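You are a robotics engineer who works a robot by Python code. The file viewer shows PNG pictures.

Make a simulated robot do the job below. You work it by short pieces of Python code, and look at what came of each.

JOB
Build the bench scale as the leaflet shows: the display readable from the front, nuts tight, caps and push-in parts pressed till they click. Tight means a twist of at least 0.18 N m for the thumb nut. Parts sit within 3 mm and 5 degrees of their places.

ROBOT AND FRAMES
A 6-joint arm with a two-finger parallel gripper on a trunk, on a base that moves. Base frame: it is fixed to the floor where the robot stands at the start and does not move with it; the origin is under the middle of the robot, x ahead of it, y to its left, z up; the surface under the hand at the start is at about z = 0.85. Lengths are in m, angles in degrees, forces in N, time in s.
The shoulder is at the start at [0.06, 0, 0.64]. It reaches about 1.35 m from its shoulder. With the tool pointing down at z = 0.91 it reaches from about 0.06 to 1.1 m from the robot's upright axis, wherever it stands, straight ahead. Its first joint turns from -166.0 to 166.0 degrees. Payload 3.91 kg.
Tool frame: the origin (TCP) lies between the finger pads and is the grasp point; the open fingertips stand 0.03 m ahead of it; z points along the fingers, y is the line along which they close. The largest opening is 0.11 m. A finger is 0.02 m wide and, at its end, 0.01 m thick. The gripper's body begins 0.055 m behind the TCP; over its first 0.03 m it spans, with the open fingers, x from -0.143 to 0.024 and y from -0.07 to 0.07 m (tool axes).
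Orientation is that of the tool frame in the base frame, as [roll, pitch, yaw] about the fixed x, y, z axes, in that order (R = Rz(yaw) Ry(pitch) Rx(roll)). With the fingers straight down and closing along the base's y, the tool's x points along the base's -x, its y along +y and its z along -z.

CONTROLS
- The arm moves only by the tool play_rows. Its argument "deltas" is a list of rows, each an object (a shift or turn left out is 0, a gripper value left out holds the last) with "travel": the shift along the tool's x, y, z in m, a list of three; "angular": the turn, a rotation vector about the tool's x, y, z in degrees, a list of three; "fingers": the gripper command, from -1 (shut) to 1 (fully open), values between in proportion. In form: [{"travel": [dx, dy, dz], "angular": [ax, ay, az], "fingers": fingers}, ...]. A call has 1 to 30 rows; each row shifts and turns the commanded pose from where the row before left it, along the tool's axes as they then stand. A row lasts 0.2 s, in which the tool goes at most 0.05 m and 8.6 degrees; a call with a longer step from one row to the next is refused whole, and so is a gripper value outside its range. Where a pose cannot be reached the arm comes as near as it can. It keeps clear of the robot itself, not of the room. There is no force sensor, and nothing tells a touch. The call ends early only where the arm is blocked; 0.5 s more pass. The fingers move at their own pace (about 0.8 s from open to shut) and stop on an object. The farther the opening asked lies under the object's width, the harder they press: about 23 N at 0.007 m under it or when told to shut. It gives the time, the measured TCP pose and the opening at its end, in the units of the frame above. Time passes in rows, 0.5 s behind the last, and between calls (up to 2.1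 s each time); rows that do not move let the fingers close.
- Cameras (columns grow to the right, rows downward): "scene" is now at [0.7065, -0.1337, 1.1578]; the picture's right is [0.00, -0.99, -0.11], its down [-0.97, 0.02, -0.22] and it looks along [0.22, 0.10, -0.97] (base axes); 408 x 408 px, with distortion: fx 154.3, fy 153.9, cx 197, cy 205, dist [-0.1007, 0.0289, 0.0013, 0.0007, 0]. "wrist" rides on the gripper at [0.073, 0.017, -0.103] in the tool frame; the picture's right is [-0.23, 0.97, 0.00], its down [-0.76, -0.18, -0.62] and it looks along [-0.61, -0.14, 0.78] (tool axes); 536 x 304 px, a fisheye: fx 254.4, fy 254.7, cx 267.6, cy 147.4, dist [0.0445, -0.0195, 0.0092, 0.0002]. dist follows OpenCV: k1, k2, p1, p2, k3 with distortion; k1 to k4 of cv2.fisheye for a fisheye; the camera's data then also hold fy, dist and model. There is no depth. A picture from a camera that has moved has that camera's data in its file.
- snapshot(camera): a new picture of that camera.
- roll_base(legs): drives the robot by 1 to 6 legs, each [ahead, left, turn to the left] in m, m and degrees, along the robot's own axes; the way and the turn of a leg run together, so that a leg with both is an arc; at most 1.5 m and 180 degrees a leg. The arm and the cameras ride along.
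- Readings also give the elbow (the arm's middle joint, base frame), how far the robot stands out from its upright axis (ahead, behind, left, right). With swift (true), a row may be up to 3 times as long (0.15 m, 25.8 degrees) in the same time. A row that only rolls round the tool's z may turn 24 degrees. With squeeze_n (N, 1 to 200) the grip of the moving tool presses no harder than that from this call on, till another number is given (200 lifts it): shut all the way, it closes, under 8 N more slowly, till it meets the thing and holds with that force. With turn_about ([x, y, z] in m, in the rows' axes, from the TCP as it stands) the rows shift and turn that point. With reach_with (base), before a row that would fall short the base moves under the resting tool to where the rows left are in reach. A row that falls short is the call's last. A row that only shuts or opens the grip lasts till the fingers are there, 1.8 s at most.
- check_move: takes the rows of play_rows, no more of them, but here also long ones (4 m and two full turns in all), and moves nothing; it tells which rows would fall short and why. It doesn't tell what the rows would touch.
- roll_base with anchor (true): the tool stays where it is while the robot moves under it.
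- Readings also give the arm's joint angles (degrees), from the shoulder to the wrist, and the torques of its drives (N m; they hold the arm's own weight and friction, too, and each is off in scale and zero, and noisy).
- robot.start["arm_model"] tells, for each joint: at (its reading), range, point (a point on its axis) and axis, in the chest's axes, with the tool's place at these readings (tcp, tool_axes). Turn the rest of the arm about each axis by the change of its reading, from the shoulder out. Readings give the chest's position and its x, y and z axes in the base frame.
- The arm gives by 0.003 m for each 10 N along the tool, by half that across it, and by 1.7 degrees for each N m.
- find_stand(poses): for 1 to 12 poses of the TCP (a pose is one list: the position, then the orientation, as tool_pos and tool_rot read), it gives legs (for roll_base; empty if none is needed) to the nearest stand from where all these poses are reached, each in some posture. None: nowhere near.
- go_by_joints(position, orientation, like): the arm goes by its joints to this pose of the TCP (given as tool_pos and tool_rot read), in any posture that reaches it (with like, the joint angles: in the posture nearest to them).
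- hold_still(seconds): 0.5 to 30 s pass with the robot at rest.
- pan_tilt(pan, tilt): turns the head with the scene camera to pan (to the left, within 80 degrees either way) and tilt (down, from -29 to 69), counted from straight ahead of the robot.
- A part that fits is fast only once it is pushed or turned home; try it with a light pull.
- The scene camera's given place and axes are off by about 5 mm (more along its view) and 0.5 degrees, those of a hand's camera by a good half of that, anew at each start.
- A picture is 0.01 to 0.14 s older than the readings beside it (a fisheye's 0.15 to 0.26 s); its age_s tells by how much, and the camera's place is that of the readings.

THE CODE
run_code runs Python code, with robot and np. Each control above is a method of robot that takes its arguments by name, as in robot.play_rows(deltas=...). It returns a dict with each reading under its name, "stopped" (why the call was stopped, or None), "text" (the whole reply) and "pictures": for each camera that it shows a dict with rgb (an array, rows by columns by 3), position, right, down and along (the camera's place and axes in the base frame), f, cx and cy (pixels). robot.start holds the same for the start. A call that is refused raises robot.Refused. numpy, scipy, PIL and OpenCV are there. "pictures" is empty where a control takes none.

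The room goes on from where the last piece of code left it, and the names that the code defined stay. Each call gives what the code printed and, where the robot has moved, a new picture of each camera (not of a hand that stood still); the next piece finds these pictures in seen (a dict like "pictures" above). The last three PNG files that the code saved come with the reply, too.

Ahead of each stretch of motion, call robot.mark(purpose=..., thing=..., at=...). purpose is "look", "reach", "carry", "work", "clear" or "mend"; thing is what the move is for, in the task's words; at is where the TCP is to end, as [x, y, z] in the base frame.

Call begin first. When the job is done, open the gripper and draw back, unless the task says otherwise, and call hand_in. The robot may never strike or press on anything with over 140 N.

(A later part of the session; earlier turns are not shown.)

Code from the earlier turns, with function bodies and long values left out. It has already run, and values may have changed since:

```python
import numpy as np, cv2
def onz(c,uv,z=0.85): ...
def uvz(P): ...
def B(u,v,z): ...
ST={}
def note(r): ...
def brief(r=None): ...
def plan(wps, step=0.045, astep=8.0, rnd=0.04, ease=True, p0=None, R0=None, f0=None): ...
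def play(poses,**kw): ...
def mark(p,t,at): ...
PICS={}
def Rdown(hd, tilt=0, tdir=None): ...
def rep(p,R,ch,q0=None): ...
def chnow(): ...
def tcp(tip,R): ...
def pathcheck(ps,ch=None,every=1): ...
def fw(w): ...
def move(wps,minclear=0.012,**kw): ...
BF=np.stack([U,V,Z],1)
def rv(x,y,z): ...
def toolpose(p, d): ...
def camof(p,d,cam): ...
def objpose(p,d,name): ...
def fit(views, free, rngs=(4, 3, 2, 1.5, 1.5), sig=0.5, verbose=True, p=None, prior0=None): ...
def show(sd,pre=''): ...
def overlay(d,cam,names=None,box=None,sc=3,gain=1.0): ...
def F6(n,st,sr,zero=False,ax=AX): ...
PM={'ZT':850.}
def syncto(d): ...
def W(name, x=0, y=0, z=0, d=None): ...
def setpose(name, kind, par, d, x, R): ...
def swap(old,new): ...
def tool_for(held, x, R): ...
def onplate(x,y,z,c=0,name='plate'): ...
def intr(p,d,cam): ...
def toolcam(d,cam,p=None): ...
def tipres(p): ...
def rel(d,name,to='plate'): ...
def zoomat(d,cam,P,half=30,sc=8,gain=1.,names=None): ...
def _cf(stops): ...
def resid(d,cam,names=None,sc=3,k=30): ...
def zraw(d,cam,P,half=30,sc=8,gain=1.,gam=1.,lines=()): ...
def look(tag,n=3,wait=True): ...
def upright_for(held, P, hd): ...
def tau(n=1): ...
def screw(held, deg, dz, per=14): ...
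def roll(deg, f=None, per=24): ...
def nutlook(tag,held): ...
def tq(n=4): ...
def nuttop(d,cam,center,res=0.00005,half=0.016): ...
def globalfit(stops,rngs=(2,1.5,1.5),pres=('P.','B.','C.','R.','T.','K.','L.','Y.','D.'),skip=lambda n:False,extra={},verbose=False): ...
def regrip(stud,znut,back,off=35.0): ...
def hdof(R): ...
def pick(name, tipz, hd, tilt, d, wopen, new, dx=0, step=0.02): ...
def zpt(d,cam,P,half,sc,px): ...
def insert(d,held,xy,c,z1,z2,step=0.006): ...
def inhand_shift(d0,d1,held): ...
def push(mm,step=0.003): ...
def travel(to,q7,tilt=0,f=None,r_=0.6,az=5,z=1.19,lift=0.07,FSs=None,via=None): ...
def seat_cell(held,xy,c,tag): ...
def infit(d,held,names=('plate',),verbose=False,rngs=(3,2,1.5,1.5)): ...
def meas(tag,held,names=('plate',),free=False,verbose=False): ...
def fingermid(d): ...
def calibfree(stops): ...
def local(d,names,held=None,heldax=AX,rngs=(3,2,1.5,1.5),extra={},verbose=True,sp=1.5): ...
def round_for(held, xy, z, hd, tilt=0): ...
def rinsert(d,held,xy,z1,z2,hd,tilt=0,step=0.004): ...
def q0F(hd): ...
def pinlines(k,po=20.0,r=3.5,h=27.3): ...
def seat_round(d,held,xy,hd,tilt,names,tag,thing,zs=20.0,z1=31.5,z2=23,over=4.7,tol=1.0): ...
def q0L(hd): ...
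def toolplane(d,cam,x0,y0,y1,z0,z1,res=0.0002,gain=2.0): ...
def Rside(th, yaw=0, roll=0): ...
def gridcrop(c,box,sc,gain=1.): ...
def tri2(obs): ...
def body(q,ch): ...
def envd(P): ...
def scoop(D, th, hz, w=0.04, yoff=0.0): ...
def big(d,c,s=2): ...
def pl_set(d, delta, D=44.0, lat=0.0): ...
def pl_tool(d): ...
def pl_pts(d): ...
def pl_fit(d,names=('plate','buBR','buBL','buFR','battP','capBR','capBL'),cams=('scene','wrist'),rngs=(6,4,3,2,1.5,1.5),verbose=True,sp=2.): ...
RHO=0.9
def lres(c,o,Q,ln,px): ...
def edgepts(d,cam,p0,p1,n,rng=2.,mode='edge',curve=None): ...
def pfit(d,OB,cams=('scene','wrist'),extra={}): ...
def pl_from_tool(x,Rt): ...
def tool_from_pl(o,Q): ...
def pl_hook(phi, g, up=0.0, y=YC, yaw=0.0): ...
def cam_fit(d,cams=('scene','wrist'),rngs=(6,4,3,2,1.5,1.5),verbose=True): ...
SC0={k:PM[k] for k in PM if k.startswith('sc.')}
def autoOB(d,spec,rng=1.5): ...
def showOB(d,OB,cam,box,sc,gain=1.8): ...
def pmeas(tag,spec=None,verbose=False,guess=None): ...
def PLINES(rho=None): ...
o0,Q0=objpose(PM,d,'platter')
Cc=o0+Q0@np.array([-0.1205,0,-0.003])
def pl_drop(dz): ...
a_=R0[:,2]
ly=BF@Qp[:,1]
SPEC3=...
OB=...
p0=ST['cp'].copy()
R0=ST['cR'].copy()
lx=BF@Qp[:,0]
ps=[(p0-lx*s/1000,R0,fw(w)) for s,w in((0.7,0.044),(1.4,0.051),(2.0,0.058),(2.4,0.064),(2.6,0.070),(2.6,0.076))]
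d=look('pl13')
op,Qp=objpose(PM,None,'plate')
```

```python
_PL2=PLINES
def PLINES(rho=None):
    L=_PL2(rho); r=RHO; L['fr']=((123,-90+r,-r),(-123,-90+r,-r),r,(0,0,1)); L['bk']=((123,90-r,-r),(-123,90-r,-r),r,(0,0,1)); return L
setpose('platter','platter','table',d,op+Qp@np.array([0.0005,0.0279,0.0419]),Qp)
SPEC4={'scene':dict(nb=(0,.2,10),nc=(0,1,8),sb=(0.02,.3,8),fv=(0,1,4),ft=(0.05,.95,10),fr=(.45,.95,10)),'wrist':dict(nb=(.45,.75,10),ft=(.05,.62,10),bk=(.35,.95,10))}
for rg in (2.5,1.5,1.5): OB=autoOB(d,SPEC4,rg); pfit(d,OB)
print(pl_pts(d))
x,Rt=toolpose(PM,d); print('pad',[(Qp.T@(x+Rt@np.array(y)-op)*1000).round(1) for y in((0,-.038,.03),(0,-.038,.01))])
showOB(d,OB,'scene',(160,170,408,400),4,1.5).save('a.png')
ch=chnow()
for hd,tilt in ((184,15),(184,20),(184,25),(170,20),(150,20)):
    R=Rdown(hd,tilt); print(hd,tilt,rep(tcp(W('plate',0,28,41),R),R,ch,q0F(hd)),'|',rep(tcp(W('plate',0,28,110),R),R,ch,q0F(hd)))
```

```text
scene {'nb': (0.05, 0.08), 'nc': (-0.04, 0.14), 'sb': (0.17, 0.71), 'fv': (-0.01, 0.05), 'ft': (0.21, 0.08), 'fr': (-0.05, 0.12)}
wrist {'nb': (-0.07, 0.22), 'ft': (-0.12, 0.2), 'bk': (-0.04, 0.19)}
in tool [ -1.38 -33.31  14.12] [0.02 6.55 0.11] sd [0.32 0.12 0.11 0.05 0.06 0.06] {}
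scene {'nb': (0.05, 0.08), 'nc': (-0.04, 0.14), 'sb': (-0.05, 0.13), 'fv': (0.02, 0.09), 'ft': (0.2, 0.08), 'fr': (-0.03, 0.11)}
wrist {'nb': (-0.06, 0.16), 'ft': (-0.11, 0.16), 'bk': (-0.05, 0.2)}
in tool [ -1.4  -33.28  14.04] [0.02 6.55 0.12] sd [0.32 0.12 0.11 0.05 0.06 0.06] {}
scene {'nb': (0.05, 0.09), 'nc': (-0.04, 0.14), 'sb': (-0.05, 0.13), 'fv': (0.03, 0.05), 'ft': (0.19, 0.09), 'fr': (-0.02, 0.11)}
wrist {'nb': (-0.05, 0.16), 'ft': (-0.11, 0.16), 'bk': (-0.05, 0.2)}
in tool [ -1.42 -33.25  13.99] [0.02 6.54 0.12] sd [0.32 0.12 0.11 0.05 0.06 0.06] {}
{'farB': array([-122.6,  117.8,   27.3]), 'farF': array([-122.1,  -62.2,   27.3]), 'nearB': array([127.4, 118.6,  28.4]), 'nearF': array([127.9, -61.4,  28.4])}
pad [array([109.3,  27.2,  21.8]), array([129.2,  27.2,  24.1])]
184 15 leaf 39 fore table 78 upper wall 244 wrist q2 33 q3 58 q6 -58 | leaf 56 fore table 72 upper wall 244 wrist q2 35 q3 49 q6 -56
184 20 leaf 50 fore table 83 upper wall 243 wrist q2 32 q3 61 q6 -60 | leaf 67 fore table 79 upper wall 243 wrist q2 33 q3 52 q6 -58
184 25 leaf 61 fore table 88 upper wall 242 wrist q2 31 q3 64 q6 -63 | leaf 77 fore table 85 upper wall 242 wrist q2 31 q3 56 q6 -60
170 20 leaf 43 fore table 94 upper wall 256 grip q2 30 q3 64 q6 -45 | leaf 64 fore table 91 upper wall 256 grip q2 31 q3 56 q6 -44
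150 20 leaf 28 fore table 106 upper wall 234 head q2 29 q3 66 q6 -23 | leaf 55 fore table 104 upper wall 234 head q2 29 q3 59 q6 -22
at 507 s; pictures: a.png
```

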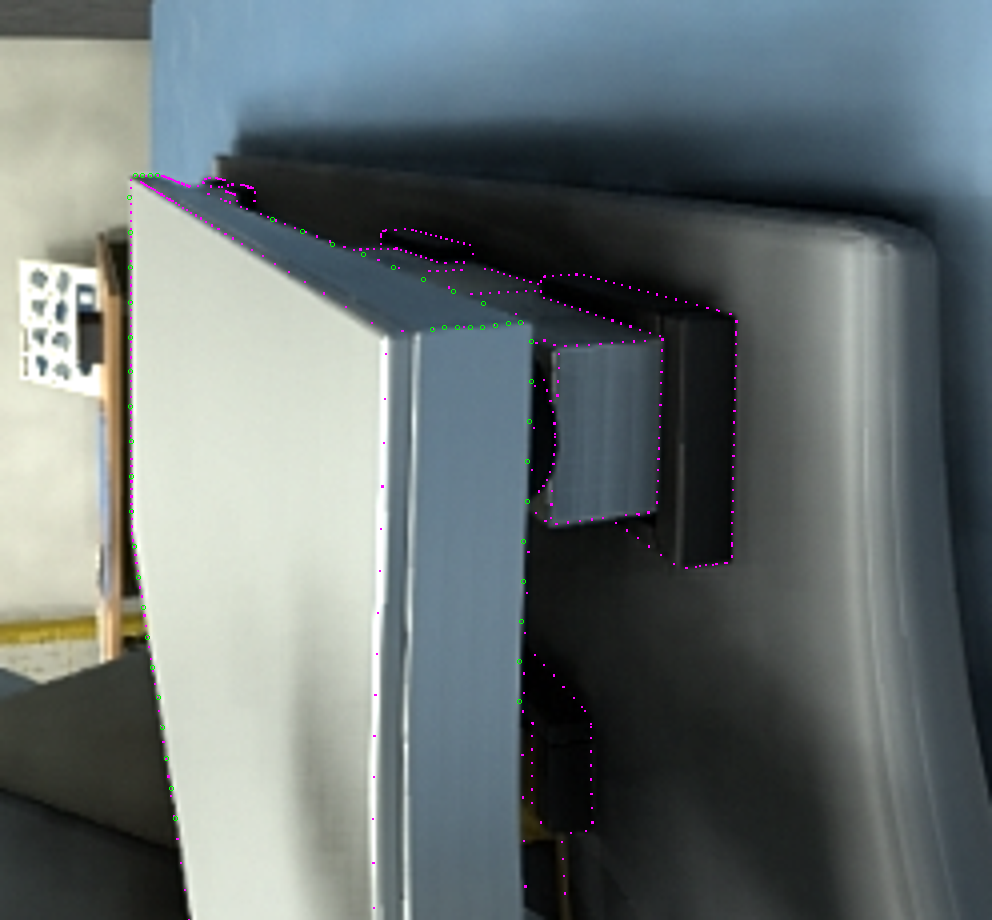

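```python
p0=ST['cp'].copy(); R0=ST['cR'].copy()
Rv=Rdown(184,20); gv=tcp(W('plate',0,28,125),Rv)
wps=[(p0+lx*0.038+[0,0,0.003],R0,fw(0.076)),(p0+lx*0.04+[0,0,0.085],Rside(14,4),fw(0.05)),(gv,Rv,-1)]
ps=plan(wps,rnd=0.008,step=0.04); best,e=pathcheck(ps)
for p_,R_,f_ in ps:
    w_=(f_+1)/2*0.055; print([(Qp.T@(uvz(p_+R_@np.array(y))-op)*1000).round().tolist() for y in((0,-w_,.03),(0,-w_-.01,.03),(-0.11,0,-0.05))])
```

```text
rows 17 ikerr 0.0000 {'leaf': (71, 'fore'), 'table': (25, 'grip'), 'wall': (149, 'head')} q5 73.0 85.0 q6 -58.0 -16.0
[[132.0, 27.0, 23.0], [133.0, 27.0, 14.0], [207.0, 137.0, 70.0]]
[[148.0, 27.0, 55.0], [150.0, 27.0, 45.0], [222.0, 137.0, 101.0]]
[[150.0, 27.0, 99.0], [152.0, 27.0, 89.0], [222.0, 137.0, 143.0]]
[[144.0, 28.0, 117.0], [146.0, 29.0, 107.0], [208.0, 139.0, 168.0]]
[[132.0, 29.0, 118.0], [135.0, 31.0, 109.0], [184.0, 139.0, 181.0]]
[[121.0, 29.0, 119.0], [124.0, 32.0, 110.0], [160.0, 138.0, 194.0]]
[[109.0, 30.0, 120.0], [113.0, 34.0, 112.0], [136.0, 134.0, 205.0]]
[[97.0, 30.0, 121.0], [101.0, 35.0, 114.0], [111.0, 129.0, 215.0]]
[[85.0, 30.0, 122.0], [89.0, 36.0, 115.0], [86.0, 122.0, 224.0]]
[[73.0, 30.0, 123.0], [77.0, 37.0, 117.0], [62.0, 113.0, 231.0]]
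[[62.0, 30.0, 124.0], [65.0, 38.0, 119.0], [37.0, 102.0, 237.0]]
[[50.0, 29.0, 124.0], [53.0, 38.0, 120.0], [14.0, 90.0, 241.0]]
[[38.0, 29.0, 125.0], [41.0, 38.0, 122.0], [-8.0, 77.0, 243.0]]
[[27.0, 29.0, 125.0], [29.0, 38.0, 123.0], [-30.0, 63.0, 244.0]]
[[15.0, 28.0, 125.0], [17.0, 38.0, 124.0], [-50.0, 49.0, 243.0]]
[[4.0, 28.0, 125.0], [5.0, 38.0, 125.0], [-69.0, 34.0, 240.0]]
[[0.0, 28.0, 125.0], [0.0, 38.0, 125.0], [-76.0, 28.0, 238.0]]
at 507 s; pictures: none, as the robot has not moved
```

```python
pre_=[(p0+lx*0.012,R0,fw(0.076)),(p0+lx*0.030+[0,0,0.001],R0,fw(0.076)),(p0+lx*0.042+[0,0,0.005],R0,fw(0.076))]
ps=pre_+plan([(p0+lx*0.044+[0,0,0.085],Rside(14,4),fw(0.05)),(gv,Rv,-1)],rnd=0.02,step=0.04,p0=pre_[-1][0],R0=R0)
best,e=pathcheck(ps); assert min(v[0] for v in best.values())>0.015
mark('clear','platter',pre_[-1][0]); 
play(ps[:3]+ps[3:],) if False else None
mark('clear','platter',gv); play(ps); brief()
note(robot.pan_tilt(pan=0,tilt=15)); HK='h0'; PM.update(SC0)
d=look('pl14')
setpose('platter','platter','table',d,op+Qp@np.array([0.001,0.0279,0.0415]),Qp)
overlay(d,'scene',None,None,2,1.2).save('a.png'); overlay(d,'wrist',None,None,2,1.2).save('b.png'); print(PICS['lv4']['hk'])
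```

```text
rows 19 ikerr 0.0000 {'leaf': (71, 'fore'), 'table': (23, 'grip'), 'wall': (149, 'head')} q5 73.0 85.0 q6 -58.0 -16.0
t 512.0 stopped None uvz [0.8596 0.4513 1.0123] rot [179.6, 19.7, -22.9] w 0.0
  q [-5.2, 33.6, 0.0, 50.3, 16.8, 85.4, -56.9] tau [1.5, -56.63, 0.31, -21.07, 0.67, -0.12, -0.04] err mm [ 1.1  2.1 -0.3] deg [-0.46 -0.13 -0.46]
h0
at 514 s; pictures: scene, wrist, a.png, b.png
```

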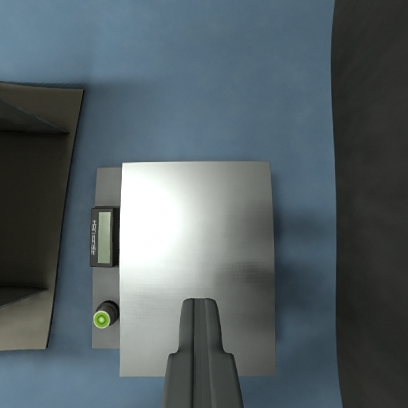

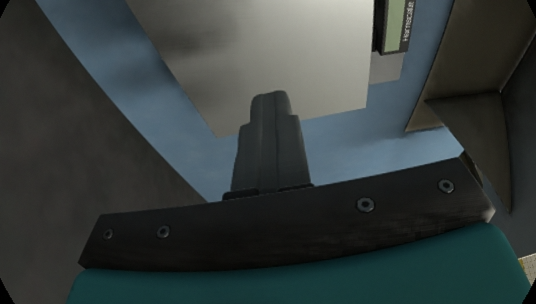

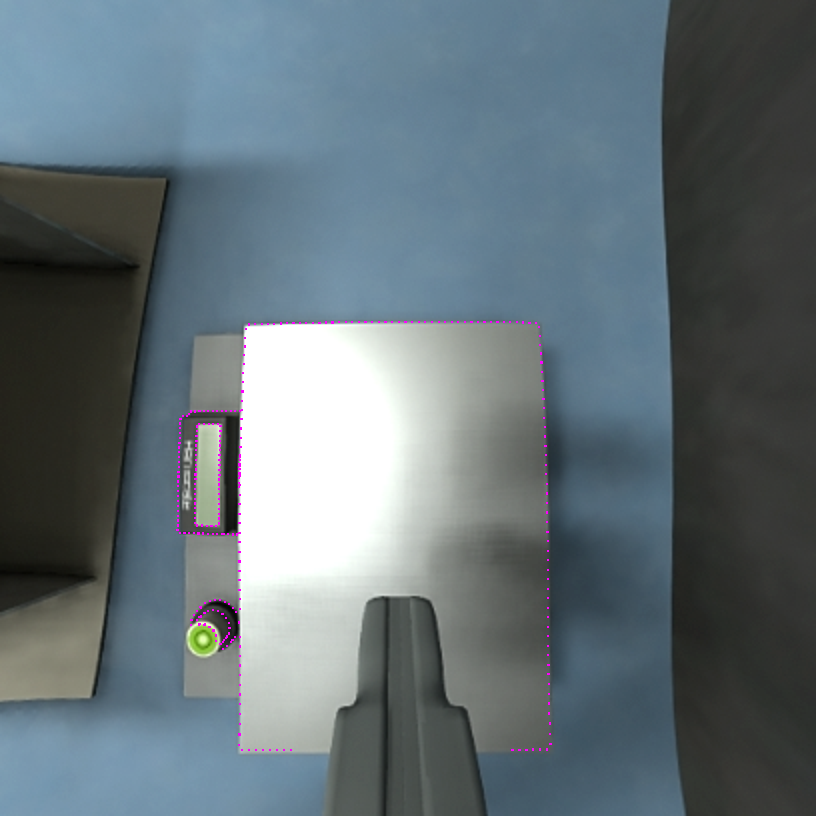

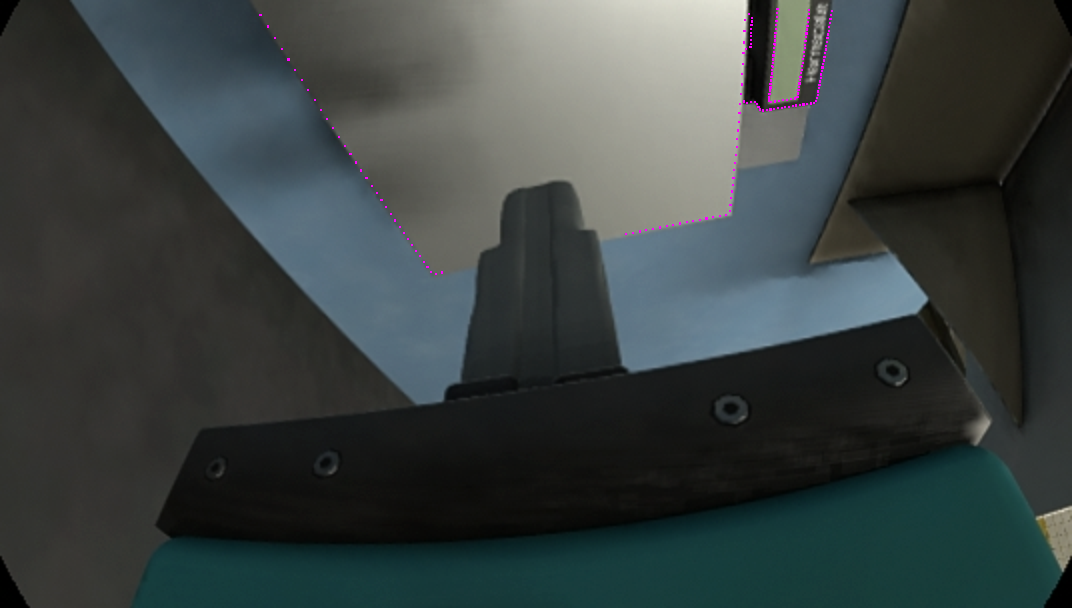

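```python
def topfit(d,fixtilt=False):
    t=d['tag']; fr=F6(t+'#',2.,.15,True); fr.update({t+'#.p':(0.,.25),t+'#.t':(0.,.15)}); fr.update(F6('platter',3,.05 if fixtilt else 1)); fr['platter.c']=1.
    sd=fit([(d,cam,['plate','dispP','levelP','platter']) for cam in('scene','wrist')],fr,rngs=(3,2,1.5,1.5)); show(sd); print('platter on plate',rel(d,'platter'))
topfit(d)
setpose('platter','platter','table',d,op+Qp@np.array([0.001,0.0279,0.0415]),Qp); topfit(d,True)
c=camof(PM,d,'scene')
# plate's own end edges as a second reference
for nm,p0_,p1_,z in (('plate left',(100,167.3),(118,167.3),-0.5),('plate right',(95,348),(116,348),-0.5),('platter left',(128,161.5),(262,161.5),41),('platter right',(123,376),(160,376),41),('platter right b',(245,376),(272,376),41)):
    pts=edgepts(d,'scene',p0_,p1_,8,2.); P=np.array([Qp.T@(onz(c,q,op[2]+z/1000)-op)*1000 for q in pts]); print(nm,P[:,0].mean().round(2),P[:,0].std().round(2))
```

```text
pl14 s plate n48 0.06 | pl14 s dispP n109 0.17 | pl14 s levelP n18 0.08 | pl14 s platter n149 0.13 | pl14 w plate n5 0.03 | pl14 w dispP n128 0.14 | pl14 w platter n74 0.17
pl14#.x 0.44±0.56, pl14#.y 0.12±0.35, pl14#.z -0.12±0.42, pl14#.a -0.12±0.13, pl14#.b 0.00±0.11, pl14#.c 0.01±0.09, pl14#.p 0.00±0.02, pl14#.t -0.10±0.06, platter.x 851.19±0.35, platter.y 447.79±0.21, platter.z 52.23±0.43, platter.a 0.10±0.26, platter.b 0.25±0.16, platter.c 4.13±0.11
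platter on plate [ 1.79 27.43 42.4   0.12  0.24  0.12]
pl14 s plate n46 0.05 | pl14 s dispP n109 0.17 | pl14 s levelP n18 0.10 | pl14 s platter n148 0.15 | pl14 w plate n5 0.04 | pl14 w dispP n128 0.14 | pl14 w platter n74 0.19
pl14#.x 0.03±0.46, pl14#.y 0.13±0.34, pl14#.z -0.19±0.35, pl14#.a -0.14±0.12, pl14#.b -0.09±0.09, pl14#.c 0.04±0.08, pl14#.p 0.00±0.02, pl14#.t -0.09±0.06, platter.x 850.85±0.26, platter.y 447.82±0.18, platter.z 52.14±0.32, platter.a 0.00±0.05, platter.b 0.02±0.05, platter.c 4.19±0.10
platter on plate [ 1.46 27.48 42.3   0.    0.02  0.17]
plate left -132.59 0.16
plate right 133.14 0.1
platter left -123.87 0.2
platter right 127.58 0.17
platter right b 126.87 0.09
at 514 s; pictures: none, as the robot has not moved
```

```python
syncto(d); Rv=Rdown(184,20)
pa=tcp(W('plate',-8,28,51),Rv); pb=tcp(W('plate',-8,28,40.9),Rv)
mark('work','platter',pb)
ps=plan([(pa,Rv,-1)],step=0.025); ps+=plan([(pb,Rv,-1)],step=0.0035,p0=pa,R0=Rv,ease=False)
best,e=pathcheck(ps); assert min(v[0] for v in best.values())>0.015
play(ps); d=look('pl15'); topfit(d,True)
x,Rt=toolpose(PM,d); print('true-cmd',(uvz(BF@x-ST['cp'])*1000).round(1),'low corner',(Qp.T@(x+Rt@np.array([.01,0,.03])-op)*1000).round(1),d['r']['joint torques'])
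```

```text
rows 7 ikerr 0.0000 {'leaf': (45, 'fore'), 'table': (77, 'upper'), 'wall': (240, 'wrist')} q5 76.0 84.0 q6 -60.0 -58.0
pl15 s plate n26 0.10 | pl15 s dispP n151 0.23 | pl15 s levelP n4 0.38 | pl15 s platter n104 0.17 | pl15 w plate n28 0.15 | pl15 w dispP n220 0.18 | pl15 w platter n62 0.10
pl15#.x -0.37±0.24, pl15#.y 0.13±0.15, pl15#.z -1.61±0.28, pl15#.a -0.26±0.10, pl15#.b -0.08±0.06, pl15#.c -0.05±0.07, pl15#.p 0.06±0.01, pl15#.t -0.15±0.05, platter.x 851.38±0.22, platter.y 447.76±0.19, platter.z 51.92±0.30, platter.a 0.00±0.05, platter.b 0.02±0.05, platter.c 4.01±0.10
platter on plate [ 1.98 27.38 42.08  0.01  0.02 -0.01]
true-cmd [ 0.  -0.5  5.4] low corner [ 1.2 27.5 42.9] [2.33, -43.2, 0.35, -14.0, -0.55, 0.36, 0.01]
at 516 s; pictures: scene, wrist
```

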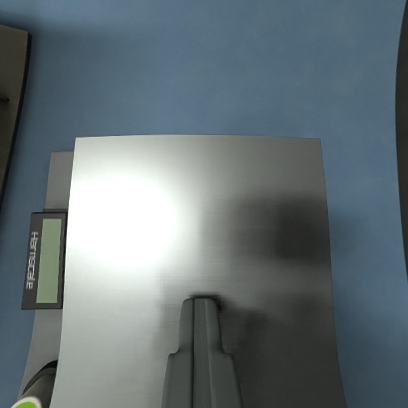

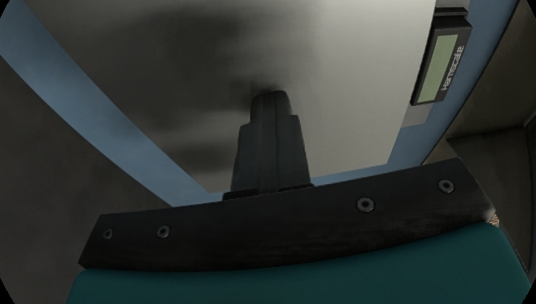

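```python
pe=B(1.08,0.40,1.10)
mark('clear','finished scale',pe)
move([(ST['cp']+[0,0,0.07],None,-1),(pe,Rdown(184,25),1)],rnd=0.03,minclear=0.02)
d=look('end'); topfit(d,True)
big(d,'scene',3).save('a.png'); big(d,'wrist',2).save('b.png'); print(d['r']['grip_width'])
```

```text
rows 9 ikerr 0.0000 {'leaf': (49, 'fore'), 'table': (81, 'upper'), 'wall': (243, 'wrist')} q5 78.0 86.0 q6 -70.0 -58.0
t 518.5 stopped None uvz [1.0825 0.4005 1.1   ] rot [-179.6, 25.0, -21.9] w 0.11
  q [7.5, 15.2, 0.0, 70.2, 23.6, 85.5, -70.7] tau [-0.17, -38.26, 0.5, -20.9, 0.69, -0.21, 0.02] err mm [ 2.5 -0.7  0. ] deg [ 0.34 -0.14  0.23]
end s plate n60 0.17 | end s dispP n65 0.16 | end s levelP n12 0.99 | end s platter n167 0.25 | end w plate n159 0.12 | end w dispP n90 0.20 | end w levelP n24 0.48 | end w platter n228 0.26
end#.x 0.38±0.41, end#.y -0.03±0.50, end#.z -0.15±0.53, end#.a -0.08±0.09, end#.b 0.05±0.10, end#.c 0.14±0.05, end#.p -0.02±0.02, end#.t -0.11±0.03, platter.x 849.23±0.43, platter.y 447.43±0.19, platter.z 50.14±0.56, platter.a 0.01±0.05, platter.b 0.05±0.05, platter.c 4.30±0.11
platter on plate [-0.19 27.2  40.3   0.01  0.05  0.29]
0.11
at 519 s; pictures: scene, wrist, a.png, b.png
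```

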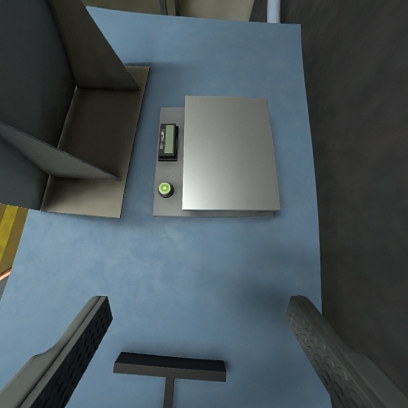

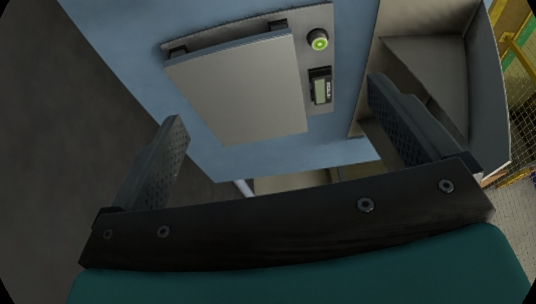

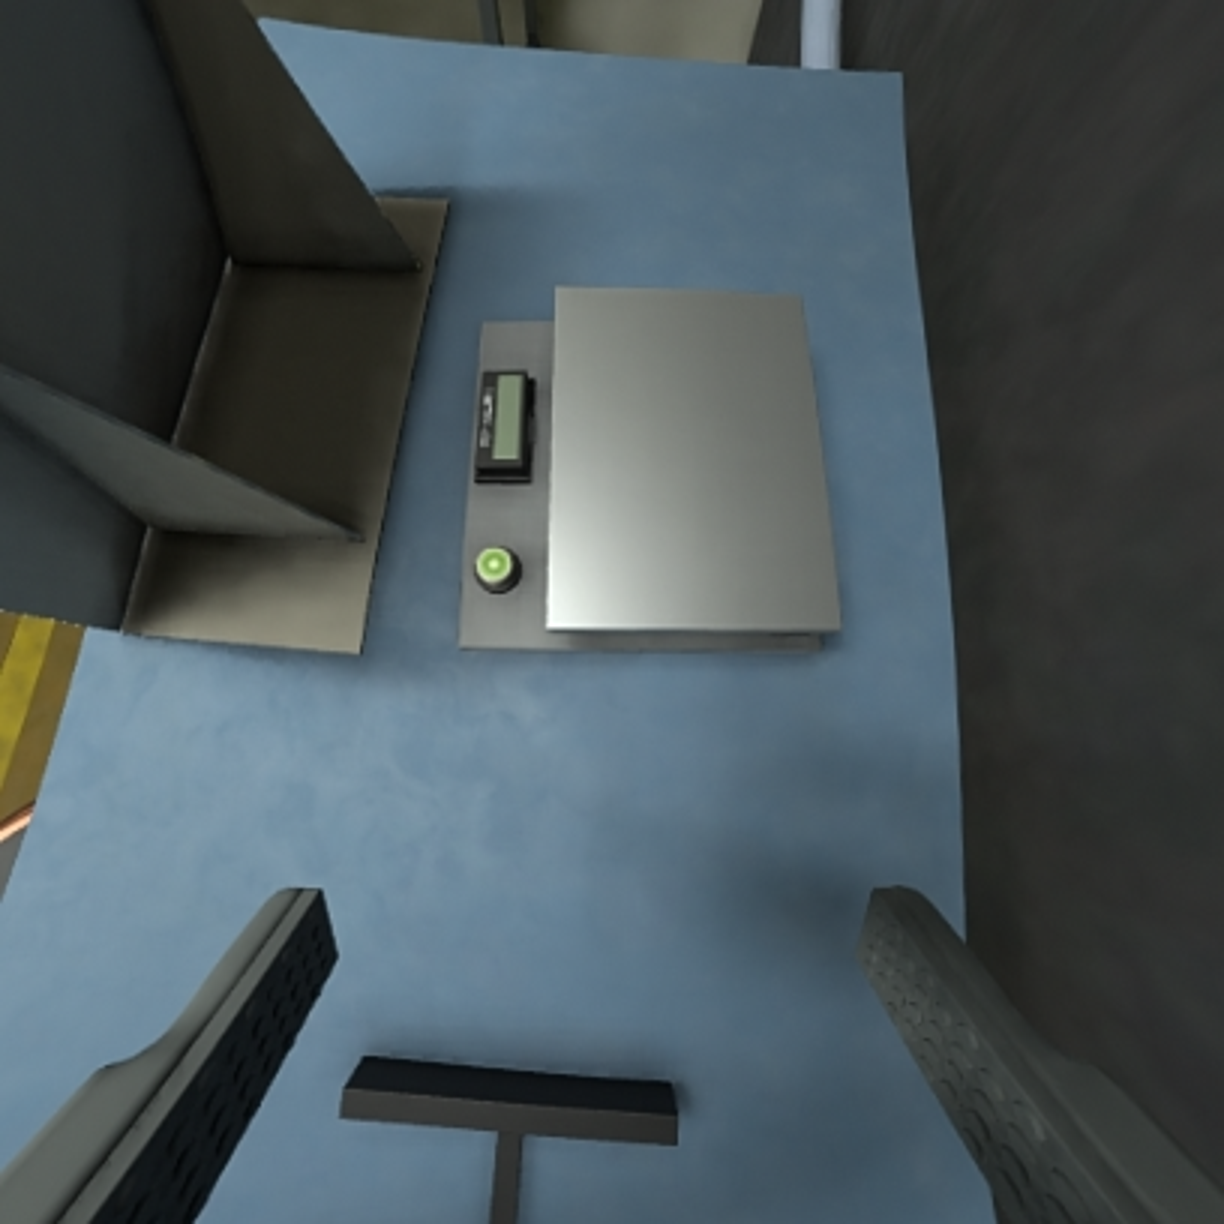

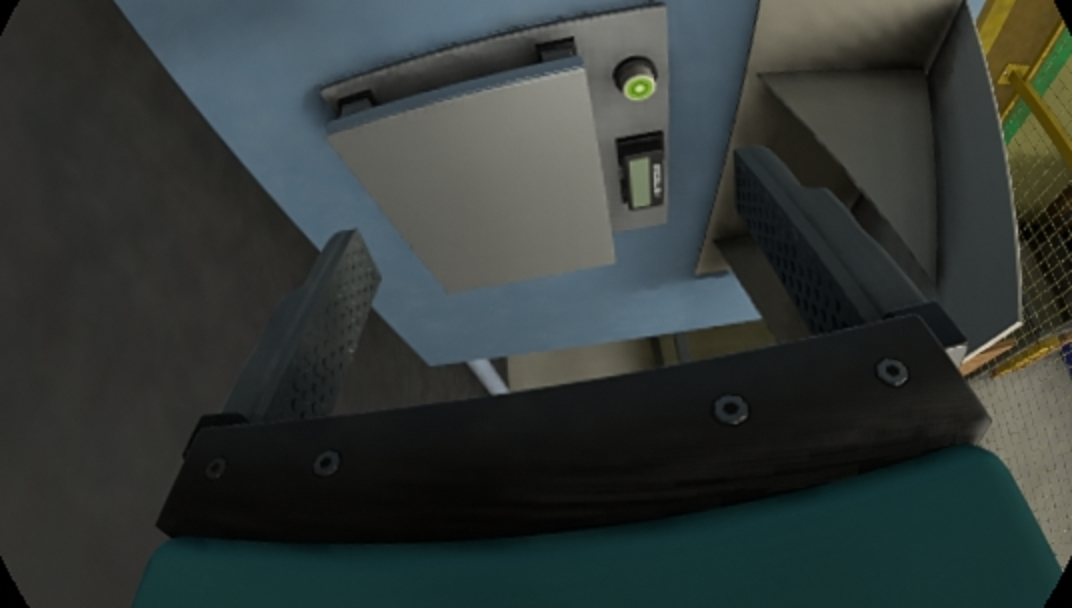

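Request:
hand_in()

```text
Handed in.
```

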